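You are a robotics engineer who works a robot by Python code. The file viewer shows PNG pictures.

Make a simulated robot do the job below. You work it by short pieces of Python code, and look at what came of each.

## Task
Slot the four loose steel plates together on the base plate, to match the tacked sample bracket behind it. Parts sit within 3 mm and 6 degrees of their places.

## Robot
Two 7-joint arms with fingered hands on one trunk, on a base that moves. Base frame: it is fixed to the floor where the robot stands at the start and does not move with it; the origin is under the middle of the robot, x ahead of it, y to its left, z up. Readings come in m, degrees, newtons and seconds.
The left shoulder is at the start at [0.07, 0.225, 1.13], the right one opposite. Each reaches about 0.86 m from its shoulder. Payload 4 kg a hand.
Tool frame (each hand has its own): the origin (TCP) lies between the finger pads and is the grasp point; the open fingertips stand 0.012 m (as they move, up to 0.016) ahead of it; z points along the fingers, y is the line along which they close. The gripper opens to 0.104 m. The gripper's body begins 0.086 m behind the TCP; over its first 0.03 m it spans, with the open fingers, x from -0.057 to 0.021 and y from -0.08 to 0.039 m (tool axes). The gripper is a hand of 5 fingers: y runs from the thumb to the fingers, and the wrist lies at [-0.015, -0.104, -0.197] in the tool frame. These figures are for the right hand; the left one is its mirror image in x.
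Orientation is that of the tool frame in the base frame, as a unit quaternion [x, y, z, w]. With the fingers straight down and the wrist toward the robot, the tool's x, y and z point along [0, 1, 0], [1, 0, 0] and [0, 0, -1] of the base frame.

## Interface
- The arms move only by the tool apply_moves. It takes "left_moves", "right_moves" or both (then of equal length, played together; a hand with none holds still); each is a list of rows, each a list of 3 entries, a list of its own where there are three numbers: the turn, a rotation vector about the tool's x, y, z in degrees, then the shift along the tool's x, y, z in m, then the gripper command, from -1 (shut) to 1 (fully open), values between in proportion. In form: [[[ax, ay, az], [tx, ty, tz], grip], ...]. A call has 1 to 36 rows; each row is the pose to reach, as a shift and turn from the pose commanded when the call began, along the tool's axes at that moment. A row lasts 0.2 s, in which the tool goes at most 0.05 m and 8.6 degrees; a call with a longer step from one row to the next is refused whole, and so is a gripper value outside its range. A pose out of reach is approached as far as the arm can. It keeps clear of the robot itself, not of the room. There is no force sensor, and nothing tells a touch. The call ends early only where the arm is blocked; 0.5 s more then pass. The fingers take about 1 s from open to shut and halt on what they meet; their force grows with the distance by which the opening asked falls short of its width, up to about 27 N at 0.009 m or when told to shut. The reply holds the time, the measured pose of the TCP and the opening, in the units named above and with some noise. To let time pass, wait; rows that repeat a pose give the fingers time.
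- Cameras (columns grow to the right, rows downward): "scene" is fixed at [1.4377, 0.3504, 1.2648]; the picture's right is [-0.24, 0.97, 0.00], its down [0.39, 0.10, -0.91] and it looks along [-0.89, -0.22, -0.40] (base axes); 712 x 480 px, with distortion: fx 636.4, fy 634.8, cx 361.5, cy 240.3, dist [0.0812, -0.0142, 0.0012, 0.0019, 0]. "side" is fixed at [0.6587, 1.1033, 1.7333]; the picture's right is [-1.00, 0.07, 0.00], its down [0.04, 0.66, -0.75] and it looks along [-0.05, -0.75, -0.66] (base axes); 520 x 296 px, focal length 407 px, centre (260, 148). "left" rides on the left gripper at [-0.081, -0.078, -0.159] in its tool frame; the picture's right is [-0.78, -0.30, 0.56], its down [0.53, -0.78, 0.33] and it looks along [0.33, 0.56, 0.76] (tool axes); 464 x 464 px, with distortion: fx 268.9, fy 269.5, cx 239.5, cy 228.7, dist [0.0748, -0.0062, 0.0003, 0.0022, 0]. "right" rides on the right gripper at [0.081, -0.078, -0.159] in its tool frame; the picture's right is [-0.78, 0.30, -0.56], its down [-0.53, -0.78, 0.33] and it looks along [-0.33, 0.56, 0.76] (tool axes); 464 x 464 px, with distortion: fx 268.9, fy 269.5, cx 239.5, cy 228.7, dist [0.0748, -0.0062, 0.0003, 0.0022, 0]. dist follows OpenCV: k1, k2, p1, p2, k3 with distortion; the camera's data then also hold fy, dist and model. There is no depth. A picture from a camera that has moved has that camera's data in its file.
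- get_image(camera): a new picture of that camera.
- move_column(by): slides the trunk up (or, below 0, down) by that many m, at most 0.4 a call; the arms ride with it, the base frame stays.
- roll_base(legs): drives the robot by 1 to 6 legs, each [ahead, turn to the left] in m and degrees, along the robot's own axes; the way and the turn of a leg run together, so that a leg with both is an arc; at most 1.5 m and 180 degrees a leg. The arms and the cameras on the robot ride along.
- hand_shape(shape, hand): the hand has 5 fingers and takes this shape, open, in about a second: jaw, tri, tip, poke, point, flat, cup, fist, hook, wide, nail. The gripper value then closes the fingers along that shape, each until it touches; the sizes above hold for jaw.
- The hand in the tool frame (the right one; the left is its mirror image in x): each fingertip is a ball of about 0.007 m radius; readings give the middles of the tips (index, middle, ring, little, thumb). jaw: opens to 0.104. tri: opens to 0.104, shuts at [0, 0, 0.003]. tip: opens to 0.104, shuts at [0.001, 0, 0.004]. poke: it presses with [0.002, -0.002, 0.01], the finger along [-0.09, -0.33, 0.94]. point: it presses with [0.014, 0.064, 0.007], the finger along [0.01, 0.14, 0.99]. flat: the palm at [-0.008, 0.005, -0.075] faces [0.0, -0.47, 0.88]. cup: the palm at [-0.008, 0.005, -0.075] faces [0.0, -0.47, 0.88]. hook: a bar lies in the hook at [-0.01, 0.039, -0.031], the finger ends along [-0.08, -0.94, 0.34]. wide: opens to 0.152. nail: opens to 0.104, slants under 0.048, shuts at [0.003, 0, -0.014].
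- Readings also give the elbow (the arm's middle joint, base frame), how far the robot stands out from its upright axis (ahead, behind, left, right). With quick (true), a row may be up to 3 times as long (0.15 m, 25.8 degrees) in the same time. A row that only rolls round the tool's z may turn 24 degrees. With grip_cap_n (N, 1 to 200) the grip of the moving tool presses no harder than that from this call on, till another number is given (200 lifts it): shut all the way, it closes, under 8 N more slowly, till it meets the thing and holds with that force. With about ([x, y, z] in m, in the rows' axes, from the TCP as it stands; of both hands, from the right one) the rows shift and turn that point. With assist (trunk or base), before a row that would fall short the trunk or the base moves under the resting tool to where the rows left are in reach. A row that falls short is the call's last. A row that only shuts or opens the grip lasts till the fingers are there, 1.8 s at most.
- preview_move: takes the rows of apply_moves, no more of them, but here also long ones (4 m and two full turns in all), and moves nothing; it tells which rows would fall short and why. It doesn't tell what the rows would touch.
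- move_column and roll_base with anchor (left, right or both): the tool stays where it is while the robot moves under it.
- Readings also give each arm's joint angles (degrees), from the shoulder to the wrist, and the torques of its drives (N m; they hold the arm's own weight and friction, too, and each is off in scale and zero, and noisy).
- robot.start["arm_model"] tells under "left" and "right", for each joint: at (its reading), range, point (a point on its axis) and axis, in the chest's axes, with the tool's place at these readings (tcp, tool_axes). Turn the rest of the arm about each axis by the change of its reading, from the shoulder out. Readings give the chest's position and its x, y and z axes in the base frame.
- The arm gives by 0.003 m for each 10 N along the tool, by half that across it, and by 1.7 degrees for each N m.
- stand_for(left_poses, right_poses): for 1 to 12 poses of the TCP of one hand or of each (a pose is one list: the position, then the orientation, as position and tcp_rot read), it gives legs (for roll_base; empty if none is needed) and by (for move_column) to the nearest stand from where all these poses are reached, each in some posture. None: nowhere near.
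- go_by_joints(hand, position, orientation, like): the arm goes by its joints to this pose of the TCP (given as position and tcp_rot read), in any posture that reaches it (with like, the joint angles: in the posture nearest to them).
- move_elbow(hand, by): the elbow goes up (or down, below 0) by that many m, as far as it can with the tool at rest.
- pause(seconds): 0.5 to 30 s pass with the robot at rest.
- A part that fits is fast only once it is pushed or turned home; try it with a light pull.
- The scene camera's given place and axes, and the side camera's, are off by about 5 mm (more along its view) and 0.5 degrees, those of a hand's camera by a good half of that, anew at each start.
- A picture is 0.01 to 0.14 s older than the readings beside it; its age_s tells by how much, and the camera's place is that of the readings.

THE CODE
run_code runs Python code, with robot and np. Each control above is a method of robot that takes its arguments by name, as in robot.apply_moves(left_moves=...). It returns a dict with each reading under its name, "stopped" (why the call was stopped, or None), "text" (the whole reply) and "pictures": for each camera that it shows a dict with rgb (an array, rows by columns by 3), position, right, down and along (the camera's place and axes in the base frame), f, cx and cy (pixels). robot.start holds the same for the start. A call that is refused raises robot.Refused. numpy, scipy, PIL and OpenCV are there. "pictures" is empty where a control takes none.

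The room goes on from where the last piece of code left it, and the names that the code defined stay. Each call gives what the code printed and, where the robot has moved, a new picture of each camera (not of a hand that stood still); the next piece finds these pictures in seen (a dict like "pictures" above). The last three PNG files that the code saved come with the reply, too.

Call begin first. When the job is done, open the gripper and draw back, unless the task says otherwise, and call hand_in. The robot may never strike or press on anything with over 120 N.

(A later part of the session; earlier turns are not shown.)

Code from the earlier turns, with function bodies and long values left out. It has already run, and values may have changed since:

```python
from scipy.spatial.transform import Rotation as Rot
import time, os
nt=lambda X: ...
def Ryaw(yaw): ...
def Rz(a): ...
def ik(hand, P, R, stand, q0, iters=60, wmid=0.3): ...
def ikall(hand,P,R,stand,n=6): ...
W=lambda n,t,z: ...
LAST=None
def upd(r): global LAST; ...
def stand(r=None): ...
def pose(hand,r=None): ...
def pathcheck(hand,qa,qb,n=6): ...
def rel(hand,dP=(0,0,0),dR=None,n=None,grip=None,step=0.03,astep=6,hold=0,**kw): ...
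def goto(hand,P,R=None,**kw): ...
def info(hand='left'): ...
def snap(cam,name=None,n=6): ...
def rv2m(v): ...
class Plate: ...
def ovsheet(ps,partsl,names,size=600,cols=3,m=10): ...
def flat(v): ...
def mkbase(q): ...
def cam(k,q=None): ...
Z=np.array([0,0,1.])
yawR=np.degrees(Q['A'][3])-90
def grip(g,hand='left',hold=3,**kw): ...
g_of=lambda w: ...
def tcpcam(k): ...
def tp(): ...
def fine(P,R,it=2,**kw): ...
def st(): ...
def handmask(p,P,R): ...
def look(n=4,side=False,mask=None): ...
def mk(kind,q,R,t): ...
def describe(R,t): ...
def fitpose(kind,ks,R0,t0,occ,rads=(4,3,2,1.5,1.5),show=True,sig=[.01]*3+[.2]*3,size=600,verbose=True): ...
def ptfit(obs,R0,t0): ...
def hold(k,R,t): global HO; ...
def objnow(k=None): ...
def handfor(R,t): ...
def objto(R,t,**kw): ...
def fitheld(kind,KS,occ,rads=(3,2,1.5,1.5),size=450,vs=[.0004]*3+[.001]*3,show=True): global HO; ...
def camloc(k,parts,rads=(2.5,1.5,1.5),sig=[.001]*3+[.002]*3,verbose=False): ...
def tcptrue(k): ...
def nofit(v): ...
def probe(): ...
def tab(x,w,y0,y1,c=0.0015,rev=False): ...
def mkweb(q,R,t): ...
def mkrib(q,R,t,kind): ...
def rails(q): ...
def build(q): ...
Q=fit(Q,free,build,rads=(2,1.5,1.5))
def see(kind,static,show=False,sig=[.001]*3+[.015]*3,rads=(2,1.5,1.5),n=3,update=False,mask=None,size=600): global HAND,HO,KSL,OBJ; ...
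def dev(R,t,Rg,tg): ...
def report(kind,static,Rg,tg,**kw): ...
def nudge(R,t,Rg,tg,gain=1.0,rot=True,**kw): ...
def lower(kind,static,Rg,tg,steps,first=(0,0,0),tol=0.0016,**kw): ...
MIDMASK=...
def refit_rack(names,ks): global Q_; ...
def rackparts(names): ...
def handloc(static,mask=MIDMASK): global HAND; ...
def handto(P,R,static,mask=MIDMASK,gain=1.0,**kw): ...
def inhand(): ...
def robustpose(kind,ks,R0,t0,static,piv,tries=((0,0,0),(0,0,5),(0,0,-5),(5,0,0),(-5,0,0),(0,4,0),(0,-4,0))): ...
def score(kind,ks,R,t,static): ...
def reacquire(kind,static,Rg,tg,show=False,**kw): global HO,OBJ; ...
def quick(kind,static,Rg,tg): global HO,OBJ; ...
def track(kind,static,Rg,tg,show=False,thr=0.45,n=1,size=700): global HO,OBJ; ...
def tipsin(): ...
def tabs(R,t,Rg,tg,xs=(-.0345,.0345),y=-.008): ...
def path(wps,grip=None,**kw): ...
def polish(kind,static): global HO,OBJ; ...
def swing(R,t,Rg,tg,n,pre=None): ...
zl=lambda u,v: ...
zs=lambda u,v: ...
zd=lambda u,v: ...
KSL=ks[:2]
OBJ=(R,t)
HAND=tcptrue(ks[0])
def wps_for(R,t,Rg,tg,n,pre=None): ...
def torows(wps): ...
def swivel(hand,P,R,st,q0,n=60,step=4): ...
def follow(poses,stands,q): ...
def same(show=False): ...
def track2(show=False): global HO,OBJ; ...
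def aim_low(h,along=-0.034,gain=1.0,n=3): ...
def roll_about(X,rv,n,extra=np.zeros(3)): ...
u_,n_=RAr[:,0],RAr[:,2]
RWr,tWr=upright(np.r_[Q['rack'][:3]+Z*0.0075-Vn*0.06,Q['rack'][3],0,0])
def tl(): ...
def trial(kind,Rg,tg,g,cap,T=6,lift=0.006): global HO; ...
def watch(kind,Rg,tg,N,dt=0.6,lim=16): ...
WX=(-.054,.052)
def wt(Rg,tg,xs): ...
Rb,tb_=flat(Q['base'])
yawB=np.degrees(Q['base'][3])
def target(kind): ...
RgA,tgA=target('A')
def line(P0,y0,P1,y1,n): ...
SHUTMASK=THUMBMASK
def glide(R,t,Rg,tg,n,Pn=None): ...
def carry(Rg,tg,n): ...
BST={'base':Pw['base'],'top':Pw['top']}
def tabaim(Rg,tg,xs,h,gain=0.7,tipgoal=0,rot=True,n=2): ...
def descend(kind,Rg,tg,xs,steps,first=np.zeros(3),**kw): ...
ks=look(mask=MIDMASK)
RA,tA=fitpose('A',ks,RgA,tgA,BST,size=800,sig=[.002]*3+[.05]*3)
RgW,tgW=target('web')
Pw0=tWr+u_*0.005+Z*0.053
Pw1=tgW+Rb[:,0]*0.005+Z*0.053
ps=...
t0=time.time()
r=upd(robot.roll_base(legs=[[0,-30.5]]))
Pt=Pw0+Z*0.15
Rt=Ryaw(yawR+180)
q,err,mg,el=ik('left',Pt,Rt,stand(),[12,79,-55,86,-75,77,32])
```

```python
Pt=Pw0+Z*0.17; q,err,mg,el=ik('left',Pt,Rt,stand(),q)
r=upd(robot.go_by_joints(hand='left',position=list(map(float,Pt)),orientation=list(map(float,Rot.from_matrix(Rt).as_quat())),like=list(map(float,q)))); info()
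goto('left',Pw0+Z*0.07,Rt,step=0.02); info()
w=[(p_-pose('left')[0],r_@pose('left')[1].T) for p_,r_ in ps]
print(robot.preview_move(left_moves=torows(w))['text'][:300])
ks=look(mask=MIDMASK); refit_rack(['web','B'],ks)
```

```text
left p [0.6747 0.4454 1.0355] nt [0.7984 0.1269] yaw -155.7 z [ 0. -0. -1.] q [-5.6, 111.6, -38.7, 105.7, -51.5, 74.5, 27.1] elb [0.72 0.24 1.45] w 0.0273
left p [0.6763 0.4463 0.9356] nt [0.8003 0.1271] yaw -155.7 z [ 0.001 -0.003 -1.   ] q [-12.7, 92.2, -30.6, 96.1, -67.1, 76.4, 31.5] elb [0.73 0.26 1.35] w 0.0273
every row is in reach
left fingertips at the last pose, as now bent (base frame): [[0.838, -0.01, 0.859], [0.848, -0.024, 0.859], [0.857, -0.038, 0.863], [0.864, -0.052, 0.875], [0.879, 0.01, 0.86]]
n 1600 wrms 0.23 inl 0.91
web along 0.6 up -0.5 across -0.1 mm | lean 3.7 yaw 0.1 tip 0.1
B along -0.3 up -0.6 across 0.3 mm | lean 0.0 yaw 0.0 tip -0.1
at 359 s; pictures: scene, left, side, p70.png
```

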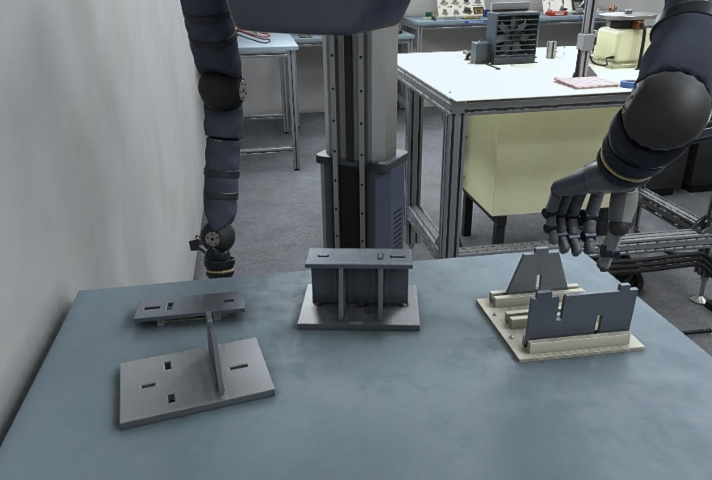

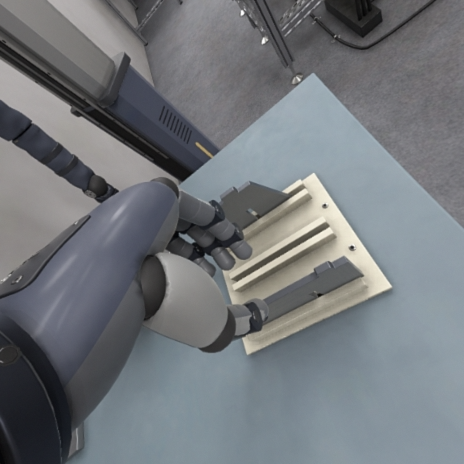

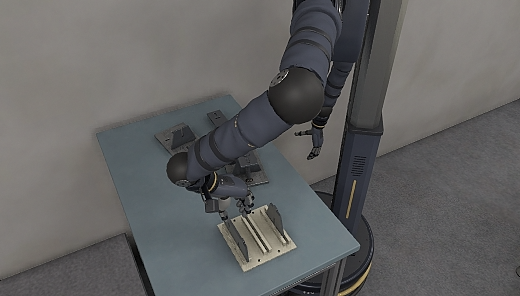

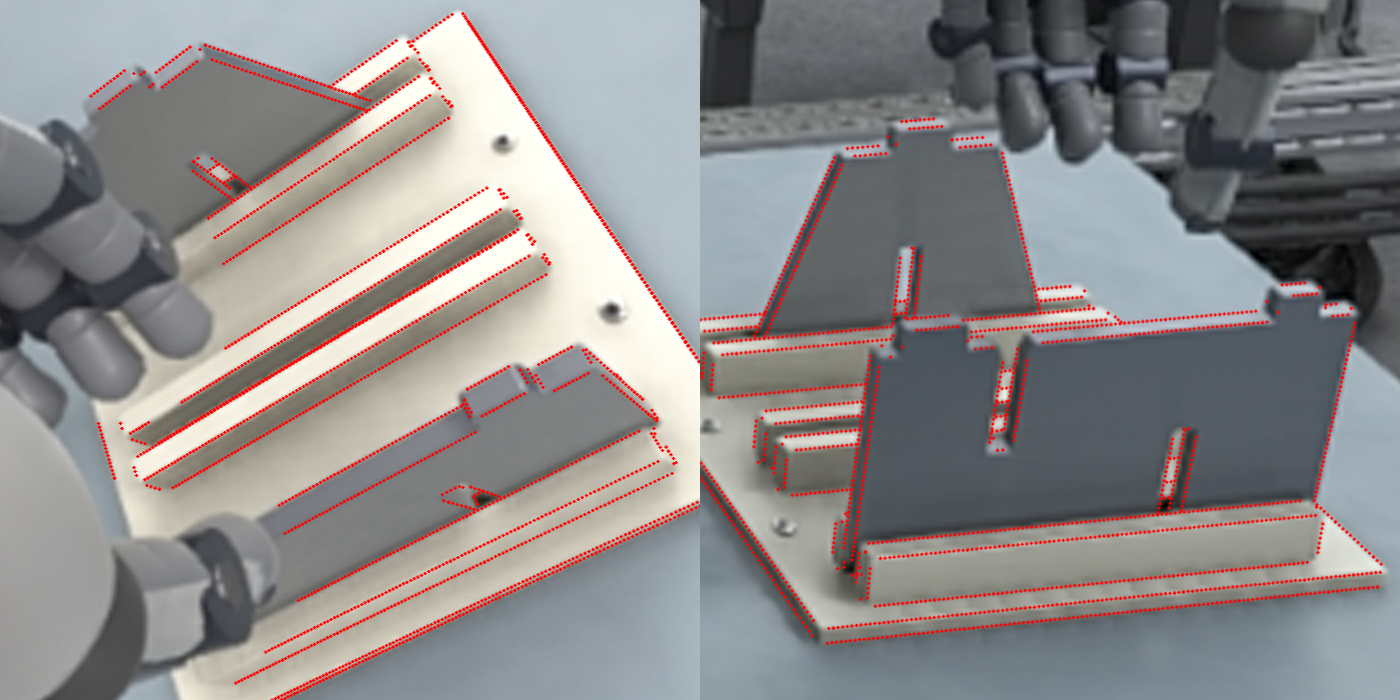

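```python
stat=rackparts(['web','B']); OCC=rackparts(['B']); Rh=Ryaw(yawR+180)
G=tWr+u_*(0.0006+0.0052)+Z*0.049
grip(g_of(0.022),grip_cap_n=13); handloc(stat)
handto(G+Z*0.038+n_*0.0045,Rh,stat,step=0.01); handto(G+Z*0.012+n_*0.004,Rh,stat,step=0.007,gain=0.7); handto(G+n_*0.003,Rh,stat,step=0.004,gain=0.7)
grip(g_of(0.011),hold=1); handto(G,Rh,OCC,n=3,gain=0.8); tl()
grip(-1,hold=4,grip_cap_n=13); tl()
P,Rt=handloc(OCC,SHUTMASK); HO=(Rt.T@RWr,Rt.T@(tWr+u_*0.0006-P))
def inhand():
    R,t=HO; M=np.array([[1,0,0],[0,0,1],[0,-1,0.]]); M=M if R[0,0]>0 else np.diag([-1,-1,1.])@M
    return 'in hand t %s rot %s'%((t*1000).round(1),Rot.from_matrix(R@M.T).as_rotvec(degrees=True).round(1))
track('web',OCC,RWr,tWr,n=2); tipsin()
rel('left',Z*0.007,n=3); watch('web',RWr,tWr,3,dt=1.0)
rel('left',Z*0.014,n=5); watch('web',RWr,tWr,4,dt=1.0); track('web',OCC,RWr,tWr,n=3,show=True); tipsin()
```

```text
hand err (tool axes) mm [-1.   1.1 -0.2] deg [0. 0. 0.]
hand err (tool axes) mm [ 0.6 -0.1  0.1] deg [ 0.1 -0.1  0. ]
hand err (tool axes) mm [ 0.4 -1.3 -0.6] deg [0. 0. 0.]
hand err (tool axes) mm [-0.2  0.2 -0. ] deg [-0.  -0.   0.1]
366.2 0.0111 [[-6.0, 12.7, 4.5], [11.3, 13.1, 2.8], [28.0, 14.4, -0.3], [42.2, 14.2, -12.0], [0.6, -12.9, 3.0]]
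368.2 0.002 [[-5.2, 6.8, 3.4], [10.9, 8.0, 2.6], [27.4, 6.8, -1.0], [43.7, 5.5, -12.4], [-0.6, -9.4, 2.8]]
368.2 sc 0.59 along 0.5 up -0.4 across -0.1 mm | lean 0.8 yaw 0.3 tip -0.2 | in hand t [ 5.5 -0.4 49.4] rot [-0.9  0.1 -0.7]
tips [[10.8, 45.9, -7.8], [-5.3, 46.7, -9.2], [-21.8, 50.3, -8.2], [-38.2, 61.7, -7.3], [6.0, 46.7, 8.4]] 0.002
370.2 sc 0.63 along -0.1 up 5.9 across 0.4 mm | lean -0.2 yaw 0.5 tip -0.6 | in hand t [ 6.  -1.2 50.6] rot [ 0.3  0.6 -0.4]
       0.0018 [[-5.9, 6.1], [10.9, 8.0], [27.4, 6.8], [43.7, 5.5], [-0.6, -9.4]]
371.2 sc 0.65 along 0.0 up 6.0 across 0.4 mm | lean -0.5 yaw 0.4 tip -0.8 | in hand t [ 5.8 -1.4 50.5] rot [ 0.6  0.7 -0.3]
       0.0015 [[-5.9, 6.1], [10.6, 7.9], [27.3, 7.4], [41.1, 6.7], [-0.6, -9.4]]
372.2 sc 0.64 along 0.1 up 6.0 across 0.4 mm | lean -0.4 yaw 0.4 tip -0.9 | in hand t [ 5.8 -1.4 50.4] rot [ 0.5  0.8 -0.3]
       0.0015 [[-5.9, 6.1], [10.6, 7.9], [27.3, 7.4], [41.1, 6.7], [-0.6, -9.4]]
374.4 sc 0.74 along 0.7 up 20.0 across 1.9 mm | lean -2.1 yaw 7.3 tip 0.1 | in hand t [ 4.6 -2.5 49.3] rot [ 2.3 -0.  -7. ]
       0.0015 [[-5.7, 8.8], [10.6, 7.9], [27.0, 6.0], [42.0, 5.7], [-0.7, -8.2]]
375.4 sc 0.73 along 0.4 up 20.1 across 2.1 mm | lean -2.4 yaw 7.8 tip -0.1 | in hand t [ 4.9 -2.7 49.3] rot [ 2.6  0.1 -7.4]
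       0.0014 [[-5.7, 8.8], [10.6, 7.9], [28.5, 5.6], [42.0, 5.7], [-0.7, -8.2]]
376.4 sc 0.70 along 0.1 up 19.8 across 1.7 mm | lean -1.4 yaw 5.3 tip -0.4 | in hand t [ 5.2 -2.3 49.5] rot [ 1.6  0.4 -5. ]
       0.0002 [[-6.9, 7.7], [10.6, 7.9], [28.5, 5.6], [42.0, 5.7], [0.2, -8.0]]
377.4 sc 0.69 along 0.2 up 19.7 across 1.6 mm | lean -1.2 yaw 5.1 tip -0.4 | in hand t [ 5.2 -2.1 49.7] rot [ 1.4  0.4 -4.7]
       0.0002 [[-6.9, 7.7], [10.6, 7.9], [28.5, 5.6], [42.0, 5.7], [0.2, -8.0]]
377.4 sc 0.69 along 0.2 up 19.7 across 1.6 mm | lean -1.2 yaw 5.1 tip -0.4 | in hand t [ 5.2 -2.2 49.7] rot [ 1.4  0.4 -4.7]
tips [[12.5, 44.7, -7.8], [-5.0, 46.6, -9.4], [-23.0, 50.1, -8.5], [-36.6, 63.0, -9.4], [4.1, 47.0, 7.4]] 0.0002
at 377 s; pictures: scene, left, side, p71.png
```

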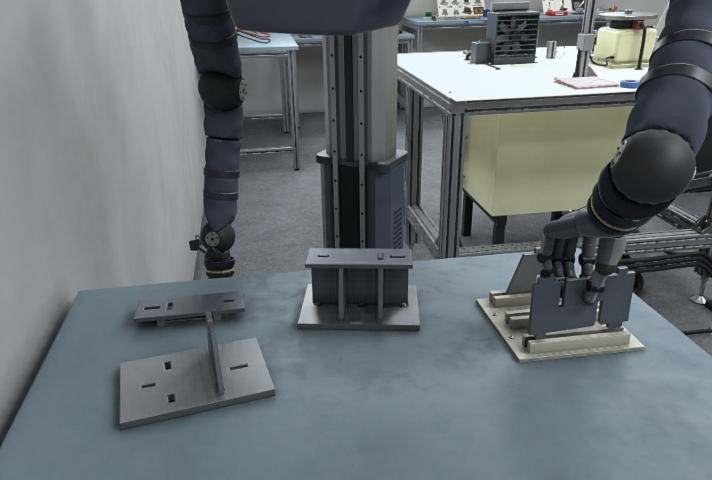

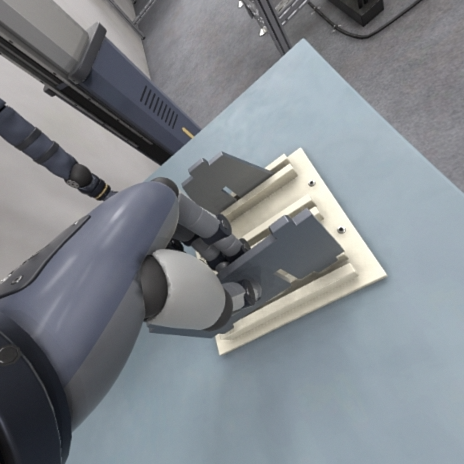

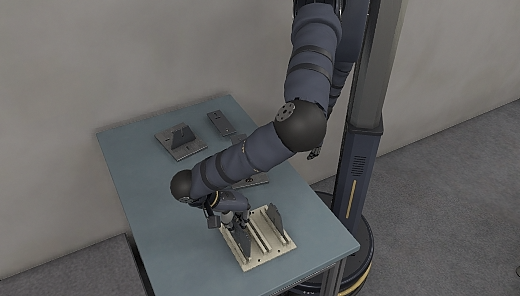

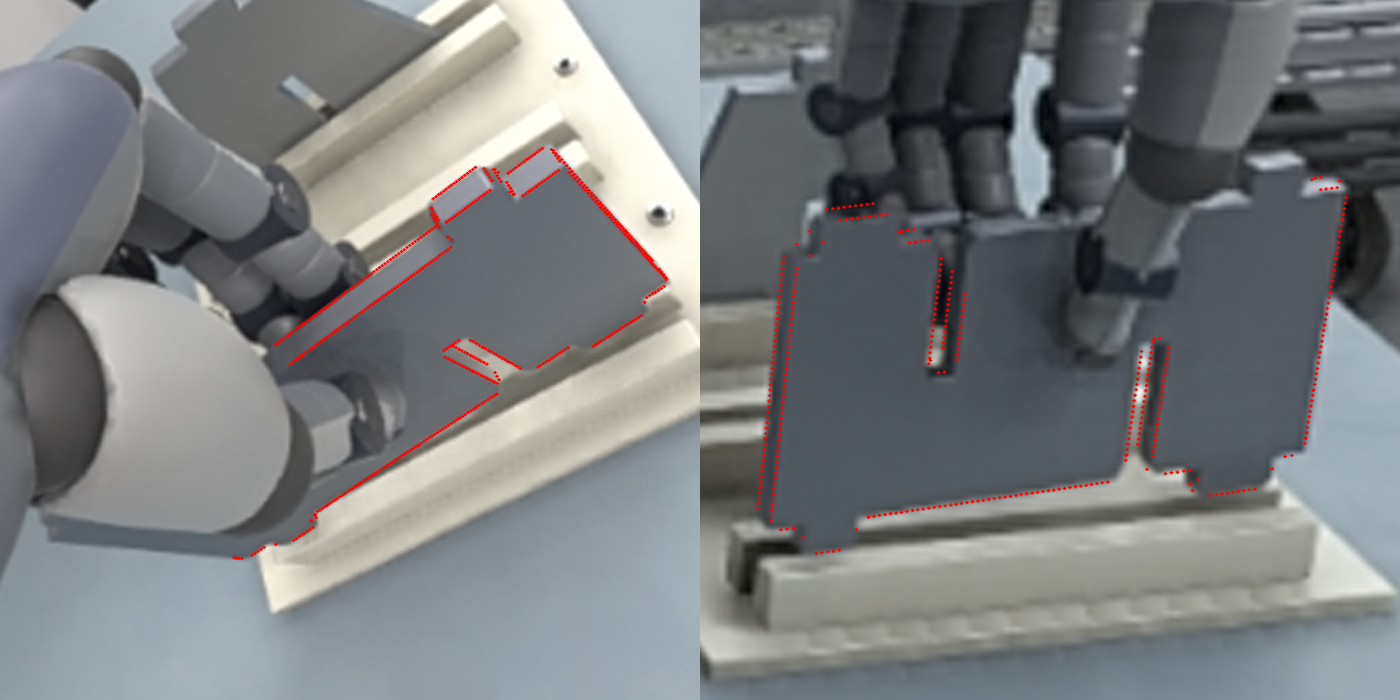

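```python
ref=snap('left',n=2); refbox=(150,200,350,360)
carry(RWr,np.r_[tWr[:2],0.87]+n_*0.01,6)
carry(Rz(5)@RWr,W(0.81,-0.17,0.905),14); track('web',BST,RgW,tgW,n=2); tipsin(); info()
OCC=dict(BST,A=mk('A',Q,RgA,tgA))
if OBJ[1][2]>0.897:
    glide(*OBJ,RgW,tgW+Z*0.092,12); track('web',OCC,RgW,tgW,n=3,show=True); tipsin(); info()
```

```text
382.3 sc 0.63 along 186.3 up 96.1 across 56.2 mm | lean -0.3 yaw -4.7 tip 2.6 | in hand t [ 4.1 -2.9 48.9] rot [ 1.5 -1.9 -4.5]
tips [[12.9, 45.0, -8.1], [-4.4, 46.9, -10.4], [-19.6, 49.6, -9.4], [-35.1, 63.8, -9.9], [4.9, 46.0, 6.6]] 0.0005
left p [0.8054 0.1795 0.9554] nt [ 0.8076 -0.1692] yaw -155.5 z [-0.029 -0.    -1.   ] q [38.0, 46.9, -48.1, 88.3, -86.9, 103.1, 70.7] elb [0.78 0.09 1.17] w 0.0005
385.6 sc 0.58 along 3.0 up 91.9 across -1.1 mm | lean -1.0 yaw 0.7 tip 1.2 | in hand t [ 2.9 -3.3 50.3] rot [ 2.5 -3.5 -5.1]
tips [[13.1, 46.3, -7.5], [-4.2, 47.6, -9.8], [-19.2, 51.8, -9.0], [-34.3, 66.3, -9.3], [5.0, 47.2, 7.2]] 0.0002
left p [ 0.8575 -0.0036  0.9504] nt [ 0.7794 -0.3575] yaw -150.9 z [-0.005 -0.048 -0.999] q [50.2, 20.6, -53.8, 66.4, -93.1, 97.3, 77.8] elb [ 0.78 -0.06  1.16] w 0.0002
at 386 s; pictures: scene, left, side, p72.png
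```

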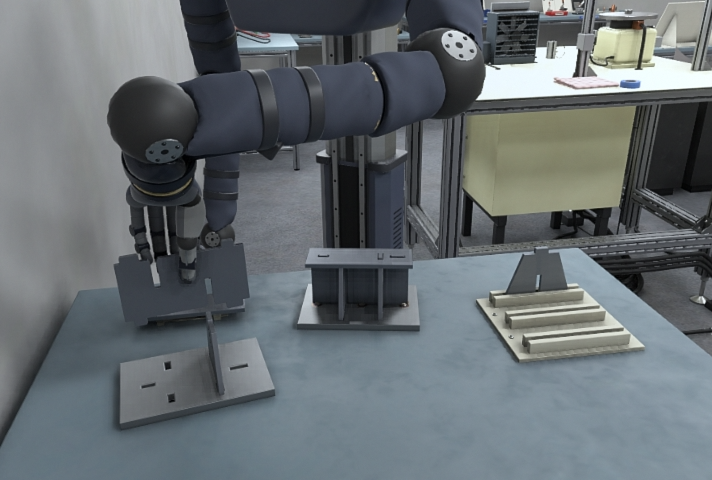

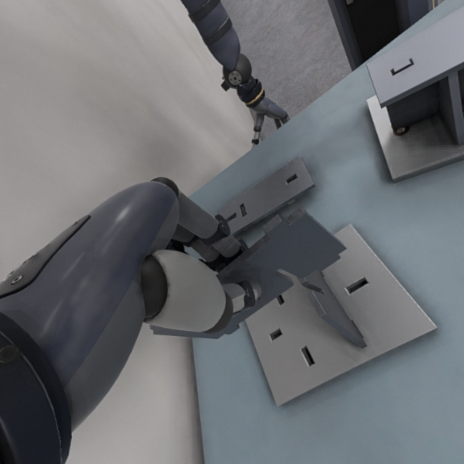

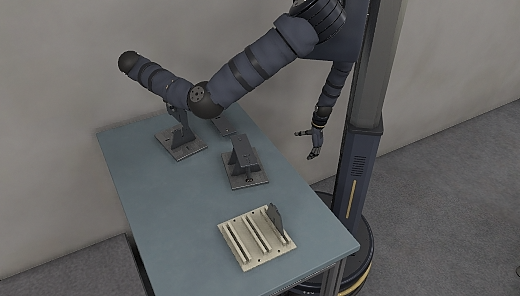

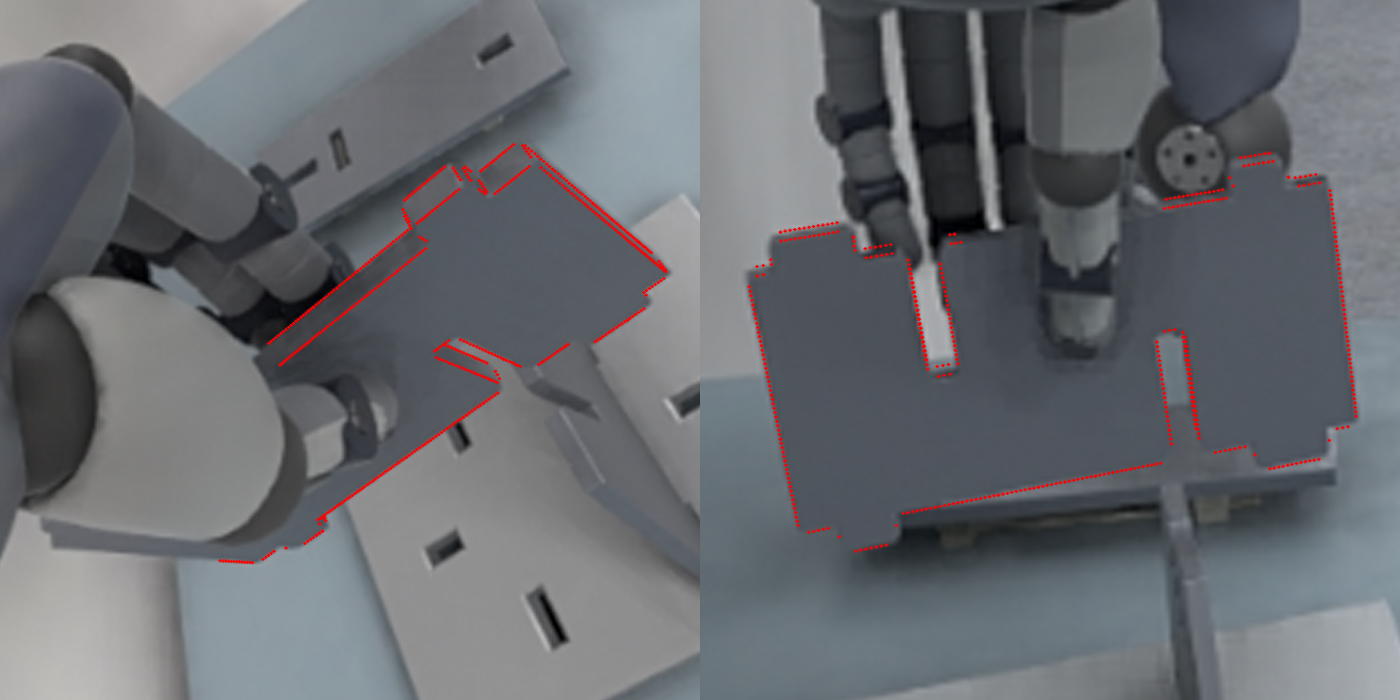

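```python
def lowbase():
    b_=mkbase(Q); return Plate(b_.out,b_.z0,-0.002,b_.R,b_.t,b_.holes,0,False)
def fitstanding(kind,Rg,tg,others,show=False):
    R,t=fitpose(kind,KSL,Rg,tg,dict(others,base=lowbase()),rads=(3,2,1.5),show=show,sig=[.0006,.0006,.0004,.05,.05,.015],verbose=False); print(kind,'standing:',dev(R,t,Rg,tg)); return R,t
RA,tA=fitstanding('A',RgA,tgA,{'web':mk('web',Q,*OBJ)})
def cross():
    R,t=OBJ; mouth=t+R@np.array([.0252,0,0]); root=t+R@np.array([.0252,.036,0])
    print('      slot mouth off the rib plane %.1f, off its slot line %.1f ; slot root off slot line %.1f'%((RA.T@(mouth-tA))[2]*-1000,(RA.T@(mouth-tA))[0]*1000,(RA.T@(root-tA))[0]*1000))
tabaim(RgW,tgW,WX,0.082,gain=0.9,n=3); track('web',OCC,RgW,tgW,n=2); cross()
tabaim(RgW,tgW,WX,0.074,gain=0.6,n=3); track('web',OCC,RgW,tgW,n=2,show=True); cross()
```

```text
A standing: along 0.2 up -0.1 across 0.3 mm | lean -0.2 yaw 0.2 tip -0.4
386.6 sc 0.59 along 1.1 up 82.8 across 0.9 mm | lean -0.1 yaw -0.1 tip 0.6 | in hand t [ 2.6 -3.3 50.1] rot [ 2.5 -3.7 -5.1]
      slot mouth off the rib plane 1.2, off its slot line 0.3 ; slot root off slot line -0.0
387.6 sc 0.56 along -0.2 up 73.0 across 0.2 mm | lean 0.4 yaw -0.2 tip -0.2 | in hand t [ 3.  -3.  50.5] rot [ 2.2 -3.4 -5. ]
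      slot mouth off the rib plane 0.0, off its slot line -0.3 ; slot root off slot line -0.3
at 388 s; pictures: scene, left, side, p73.png
```

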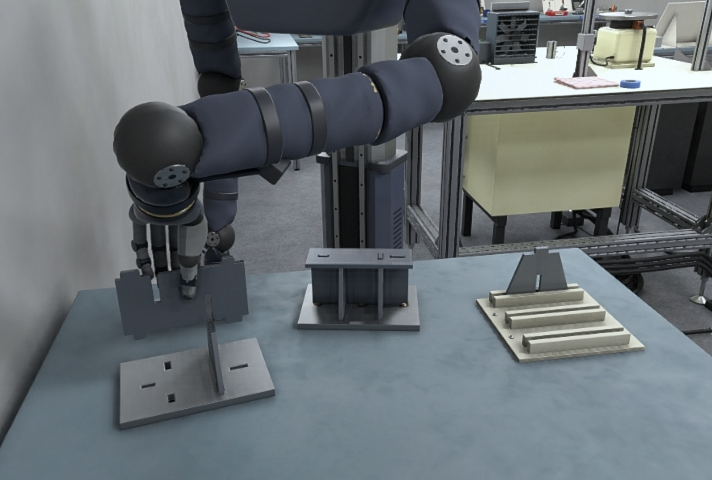

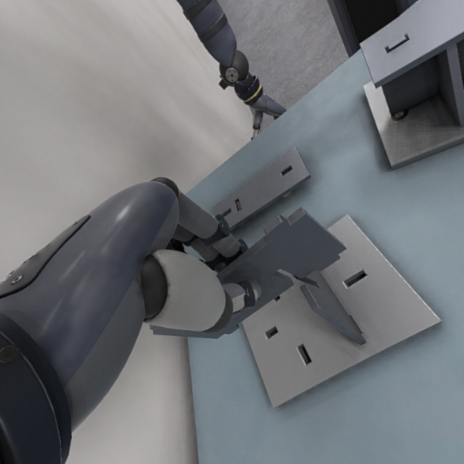

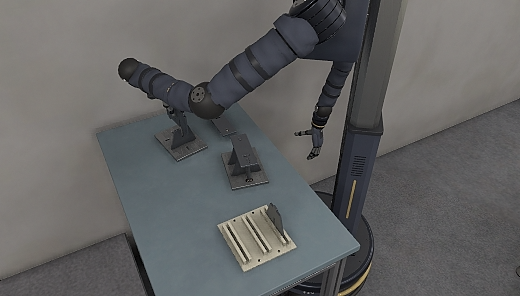

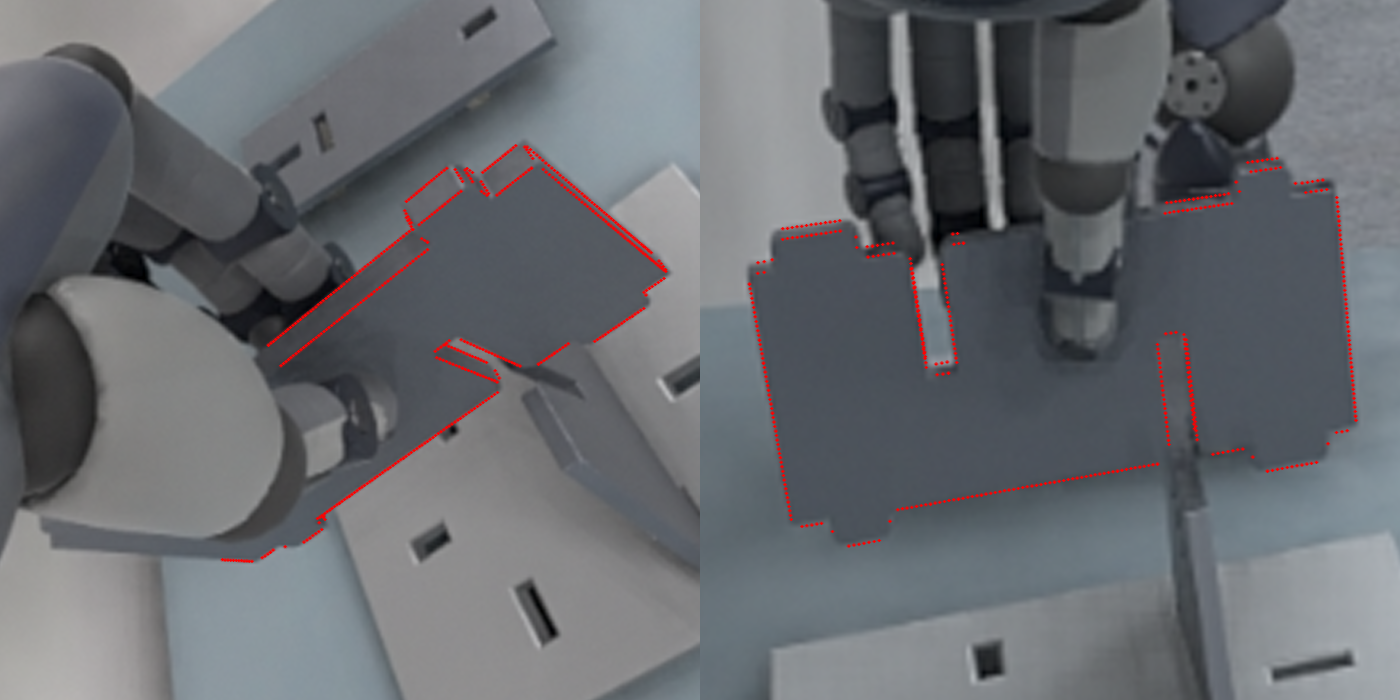

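```python
def servo_down(kind,Rg,tg,xs,hs,gain=0.5,dead=0.0004,after=None):
    for h in hs:
        R,t=OBJ; z0=t[2]; e=Rot.from_matrix(Rg@R.T).as_rotvec(); dR=rv2m(e*gain*(np.abs(e)>np.radians(0.3)))
        X=t+R@np.array([np.mean(xs),0,0]); d=tg+Rg@np.array([np.mean(xs),h,0])-X; d[:2]*=gain*(np.abs(d[:2])>dead); P=HAND[0]
        rel('left',X+d+dR@(P-X)-P,dR,n=max(2,int(np.ceil(-d[2]/0.003)))); track(kind,OCC,Rg,tg,n=2)
        if after: after()
        if z0-OBJ[1][2]<0.45*-d[2] or LAST['stopped']: print('did not follow'); return False
    return True
servo_down('web',RgW,tgW,WX,[.067,.061,.052,.044,.038,.033,.028,.021,.014],after=cross); wt(RgW,tgW,WX); tipsin()
ovsheet([cam(k) for k in KSL],[dict({k:nofit(v) for k,v in OCC.items()},web=mk('web',Q,*OBJ))]*2,['web'],size=800)
```

```text
388.3 sc 0.64 along -0.5 up 67.7 across 0.8 mm | lean 0.6 yaw -0.2 tip -0.1 | in hand t [ 3.1 -3.  50.3] rot [ 1.9 -3.4 -4.9]
      slot mouth off the rib plane -0.3, off its slot line 0.3 ; slot root off slot line 0.5
389.4 sc 0.65 along -0.7 up 60.0 across -0.9 mm | lean 0.2 yaw -0.4 tip 0.4 | in hand t [ 2.7 -2.9 50. ] rot [ 1.8 -3.6 -4.8]
      slot mouth off the rib plane -0.5, off its slot line -1.3 ; slot root off slot line -1.4
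390.2 sc 0.65 along 0.0 up 52.5 across -0.4 mm | lean 0.2 yaw -0.4 tip 0.5 | in hand t [ 2.6 -2.9 50.1] rot [ 1.8 -3.7 -4.8]
      slot mouth off the rib plane 0.2, off its slot line -0.7 ; slot root off slot line -0.8
391.2 sc 0.64 along -0.1 up 43.7 across -0.4 mm | lean 0.0 yaw -0.2 tip 0.5 | in hand t [ 2.6 -2.6 50.3] rot [ 1.4 -3.9 -4.5]
      slot mouth off the rib plane 0.2, off its slot line -0.8 ; slot root off slot line -1.0
392.1 sc 0.64 along 0.0 up 38.6 across -0.2 mm | lean 0.2 yaw -0.1 tip 0.2 | in hand t [ 2.5 -2.6 50.3] rot [ 1.6 -4.  -4.5]
      slot mouth off the rib plane 0.3, off its slot line -0.6 ; slot root off slot line -0.7
392.7 sc 0.61 along 0.3 up 33.9 across 0.6 mm | lean 0.2 yaw -0.5 tip 0.7 | in hand t [ 1.9 -3.  49.6] rot [ 1.5 -4.5 -4.2]
      slot mouth off the rib plane 0.6, off its slot line 0.5 ; slot root off slot line 0.3
393.5 sc 0.60 along 0.9 up 27.6 across 0.1 mm | lean 0.6 yaw -1.2 tip 0.7 | in hand t [ 2.1 -2.5 50.3] rot [ 1.1 -4.4 -3.6]
      slot mouth off the rib plane 1.2, off its slot line 0.3 ; slot root off slot line 0.4
394.6 sc 0.58 along 0.8 up 19.9 across -0.5 mm | lean 0.9 yaw -1.1 tip 0.3 | in hand t [ 2.2 -1.9 50.8] rot [ 0.4 -4.4 -2.9]
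      slot mouth off the rib plane 1.1, off its slot line -0.4 ; slot root off slot line 0.0
395.4 sc 0.60 along 0.6 up 13.9 across -0.6 mm | lean 0.7 yaw -1.1 tip 1.1 | in hand t [ 0.9 -1.3 51. ] rot [-0.1 -5.3 -2.5]
      slot mouth off the rib plane 0.9, off its slot line -0.4 ; slot root off slot line -0.2
      tabs [[-53.2, 12.8, -1.7], [52.7, 14.9, 0.2]]
tips [[11.5, 46.4, -8.2], [-5.0, 48.3, -9.9], [-21.3, 53.0, -10.0], [-34.6, 67.5, -11.1], [4.2, 48.1, 7.7]] 0.0011
at 395 s; pictures: scene, left, side, p74.png
```

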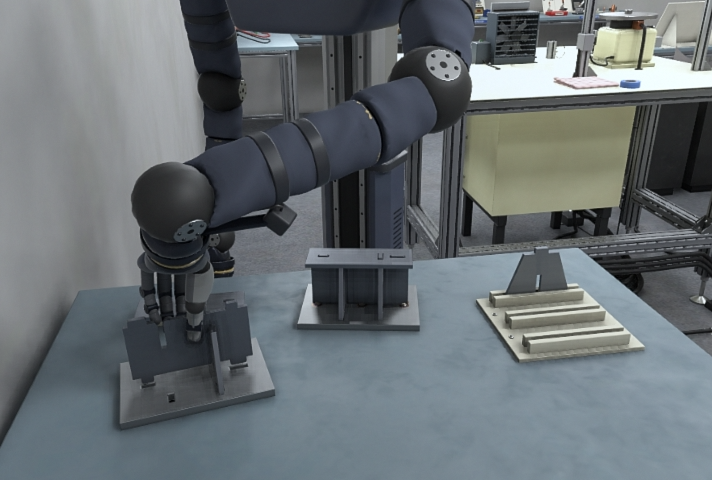

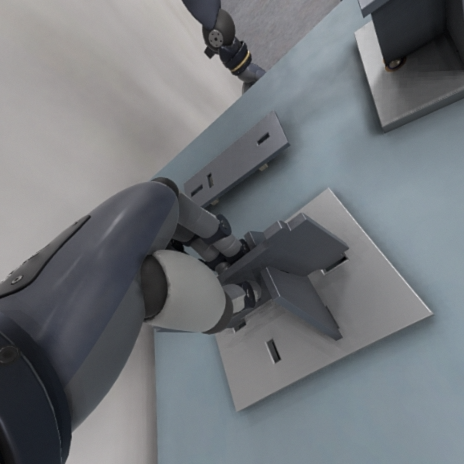

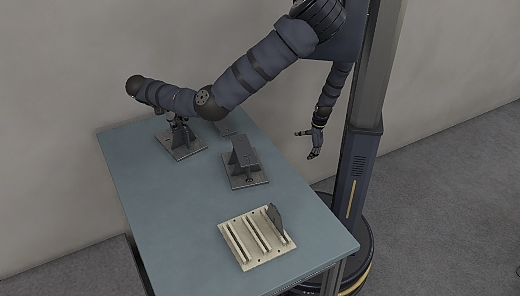

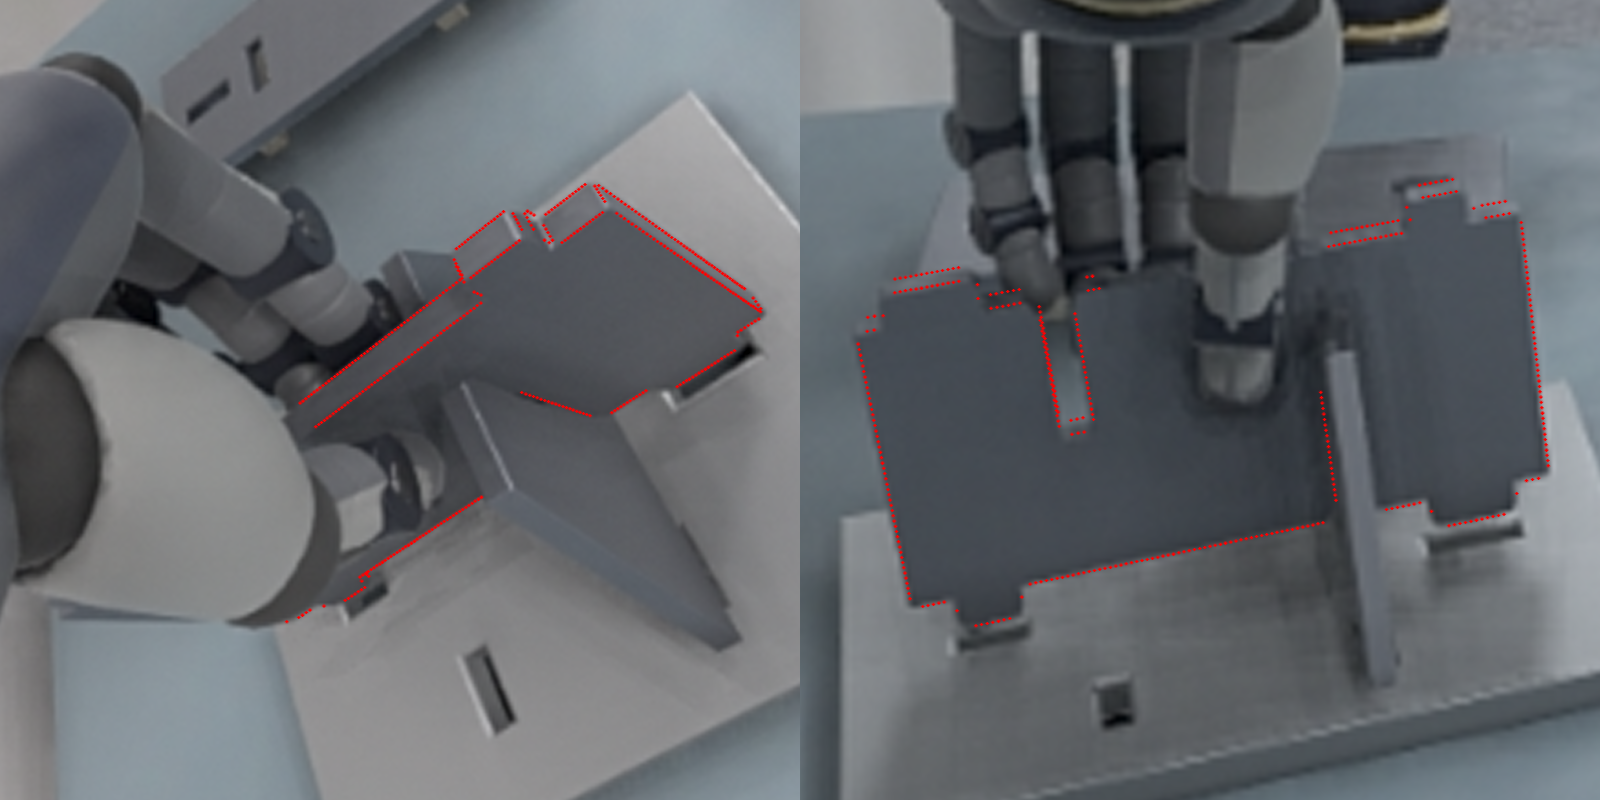

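```python
_fitpose=fitpose
def fitpose(kind,ks,R0,t0,occ,**kw):
    if 'base' in occ: occ=dict(occ,base=lowbase())
    return _fitpose(kind,ks,R0,t0,occ,**kw)
for i in range(3):
    tb=tabs(*OBJ,RgW,tgW,WX)
    if np.abs(tb[:,2]).max()<0.0008 and abs(tb[0,0]-WX[0])<0.001: break
    tabaim(RgW,tgW,WX,0.0115,gain=0.8); track('web',OCC,RgW,tgW,n=2); wt(RgW,tgW,WX)
servo_down('web',RgW,tgW,WX,[.008,.005,.002],gain=0.4,after=lambda:wt(RgW,tgW,WX)); tipsin()
ovsheet([cam(k) for k in KSL],[dict({k:nofit(v) for k,v in OCC.items()},web=mk('web',Q,*OBJ))]*2,['web'],size=700)
```

```text
396.3 sc 0.54 along 0.7 up 12.5 across 0.1 mm | lean 0.3 yaw 0.1 tip 0.0 | in hand t [ 1.  -1.1 51.2] rot [-0.2 -5.3 -2.8]
      tabs [[-53.3, 12.4, 0.1], [52.7, 12.5, -0.0]]
397.0 sc 0.59 along 0.7 up 7.6 across 0.1 mm | lean 0.3 yaw 0.2 tip 0.3 | in hand t [ 0.8 -0.9 51.6] rot [-0.2 -5.5 -3. ]
      tabs [[-53.2, 7.3, 0.2], [52.8, 7.8, -0.2]]
397.7 sc 0.60 along 0.5 up 6.0 across -0.2 mm | lean 0.6 yaw 0.2 tip -0.1 | in hand t [ 1.  -1.1 51.4] rot [-0.5 -5.1 -2.9]
      tabs [[-53.5, 6.0, -0.1], [52.5, 5.9, -0.4]]
398.6 sc 0.61 along 0.2 up 0.2 across -0.3 mm | lean 0.2 yaw 0.2 tip -0.1 | in hand t [ 0.9 -0.7 52.1] rot [-0.6 -5.2 -2.9]
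      tabs [[-53.9, 0.3, -0.1], [52.1, 0.1, -0.5]]
tips [[11.5, 47.5, -7.9], [-5.0, 49.3, -9.8], [-22.2, 54.0, -7.9], [-35.8, 68.6, -11.1], [4.1, 49.3, 7.9]] 0.0006
at 399 s; pictures: scene, left, side, p75.png
```

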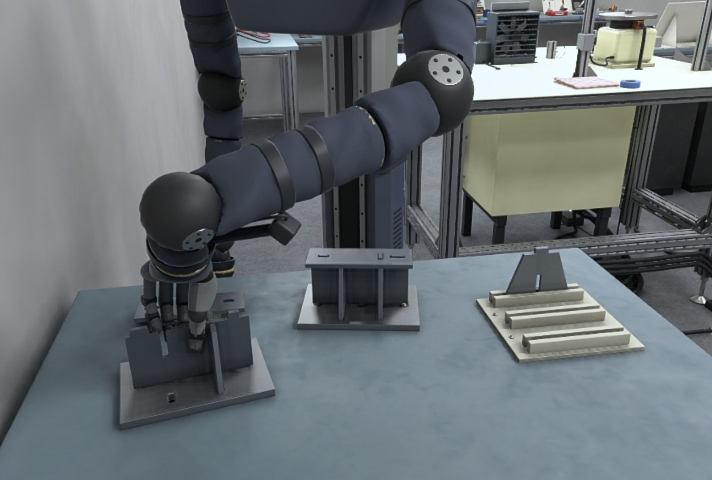

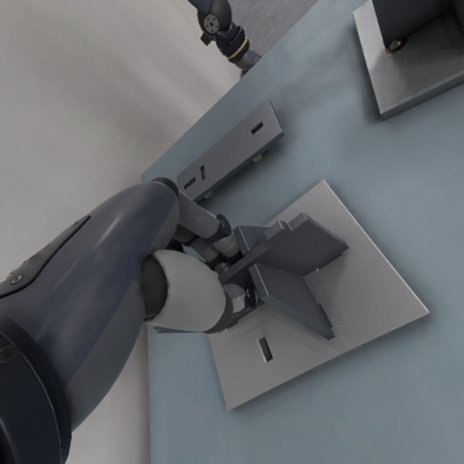

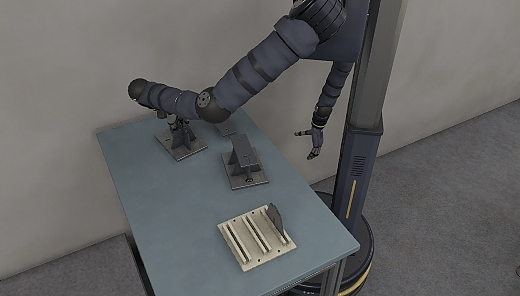

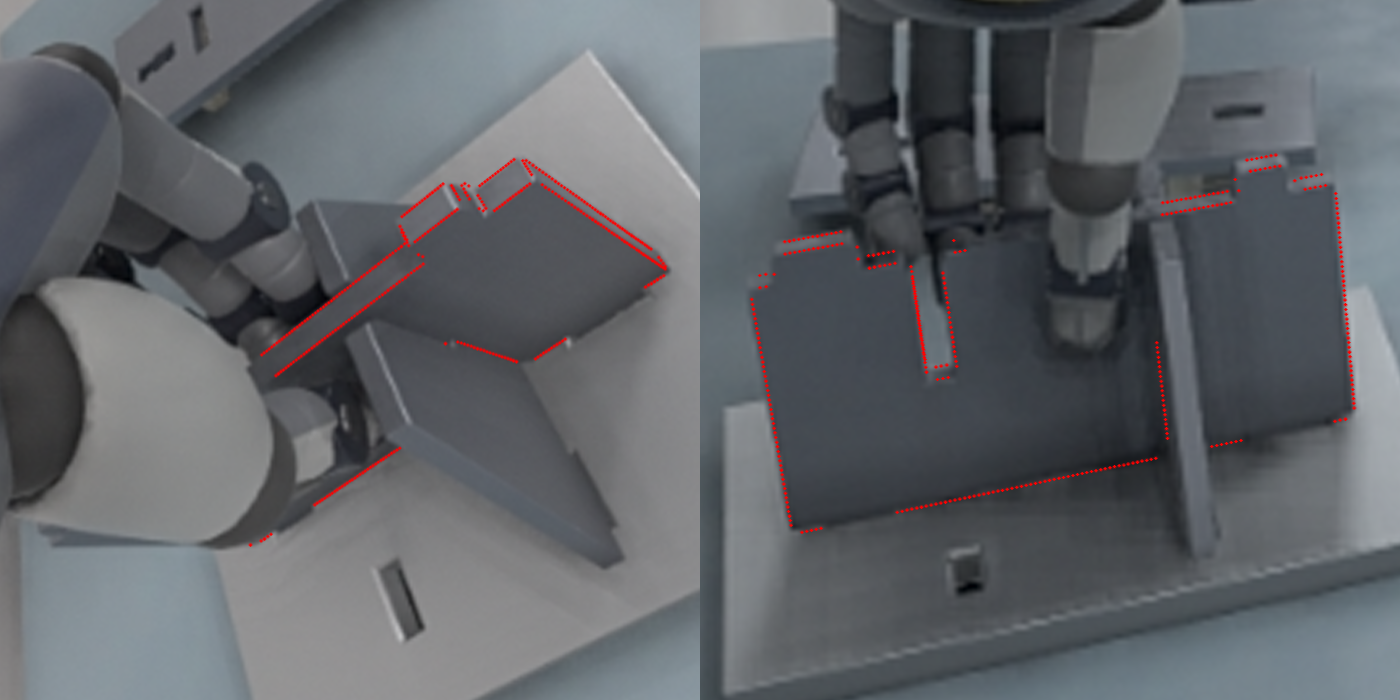

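```python
grip(g_of(0.012),hold=2); grip(g_of(0.026),hold=1); tl(); rel('left',Z*0.05,n=6)
KSL=look(mask=MIDMASK); ASM=dict(BST,A=mk('A',Q,RgA,tgA),web=mk('web',Q,RgW,tgW)); camloc(KSL[0],ASM)
RW,tW=fitstanding('web',RgW,tgW,{'A':ASM['A']}); RA,tA=fitstanding('A',RgA,tgA,{'web':ASM['web']})
rel('left',Z*0.10,step=0.02); goto('left',W(0.82,-0.12,1.04),Ryaw(yawR+180),step=0.03); info()
Pt=W(0.867,-0.155,1.049); Rt=Ryaw(-21); q=[23.7,79.6,-40.1,128.2,46.7,-55.6,46.5]
pathcheck('left',LAST['left_joint angles'],q,6)
```

```text
400.8 0.0273 [[-6.3, 21.7, 4.1], [10.6, 20.0, 2.8], [28.1, 20.4, 0.1], [42.6, 22.7, -13.4], [-0.4, -20.5, 2.5]]
web standing: along 0.0 up -0.1 across -0.2 mm | lean 0.3 yaw 0.3 tip -0.2
A standing: along -0.1 up -0.1 across 0.2 mm | lean -0.2 yaw -0.5 tip -0.2
left p [0.7972 0.2291 1.0424] nt [ 0.8206 -0.1207] yaw -155.6 z [-0.004 -0.002 -1.   ] q [45.5, 60.5, -50.4, 98.6, -74.7, 104.9, 73.3] elb [0.79 0.15 1.23] w 0.0272
0.0 elbow [0.792 0.143 1.233] wrist [ 0.926 -0.137  1.237] tcp [ 0.82  -0.122  1.04 ] z [-0. -0. -1.]
0.2 elbow [0.782 0.165 1.238] wrist [ 0.904 -0.12   1.236] tcp [ 0.775 -0.237  1.095] z [ 0.1  -0.55 -0.83]
0.4 elbow [0.772 0.186 1.246] wrist [ 0.882 -0.105  1.236] tcp [ 0.802 -0.306  1.178] z [ 0.34 -0.74 -0.58]
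0.6 elbow [0.763 0.204 1.257] wrist [ 0.857 -0.091  1.238] tcp [ 0.876 -0.311  1.201] z [ 0.55 -0.6  -0.58]
0.8 elbow [0.754 0.22  1.271] wrist [ 0.832 -0.08   1.242] tcp [ 0.918 -0.257  1.136] z [ 0.47 -0.31 -0.83]
1.0 elbow [0.746 0.233 1.287] wrist [ 0.805 -0.069  1.246] tcp [ 0.867 -0.154  1.049] z [-0.  0. -1.]
at 406 s; pictures: scene, left, side
```

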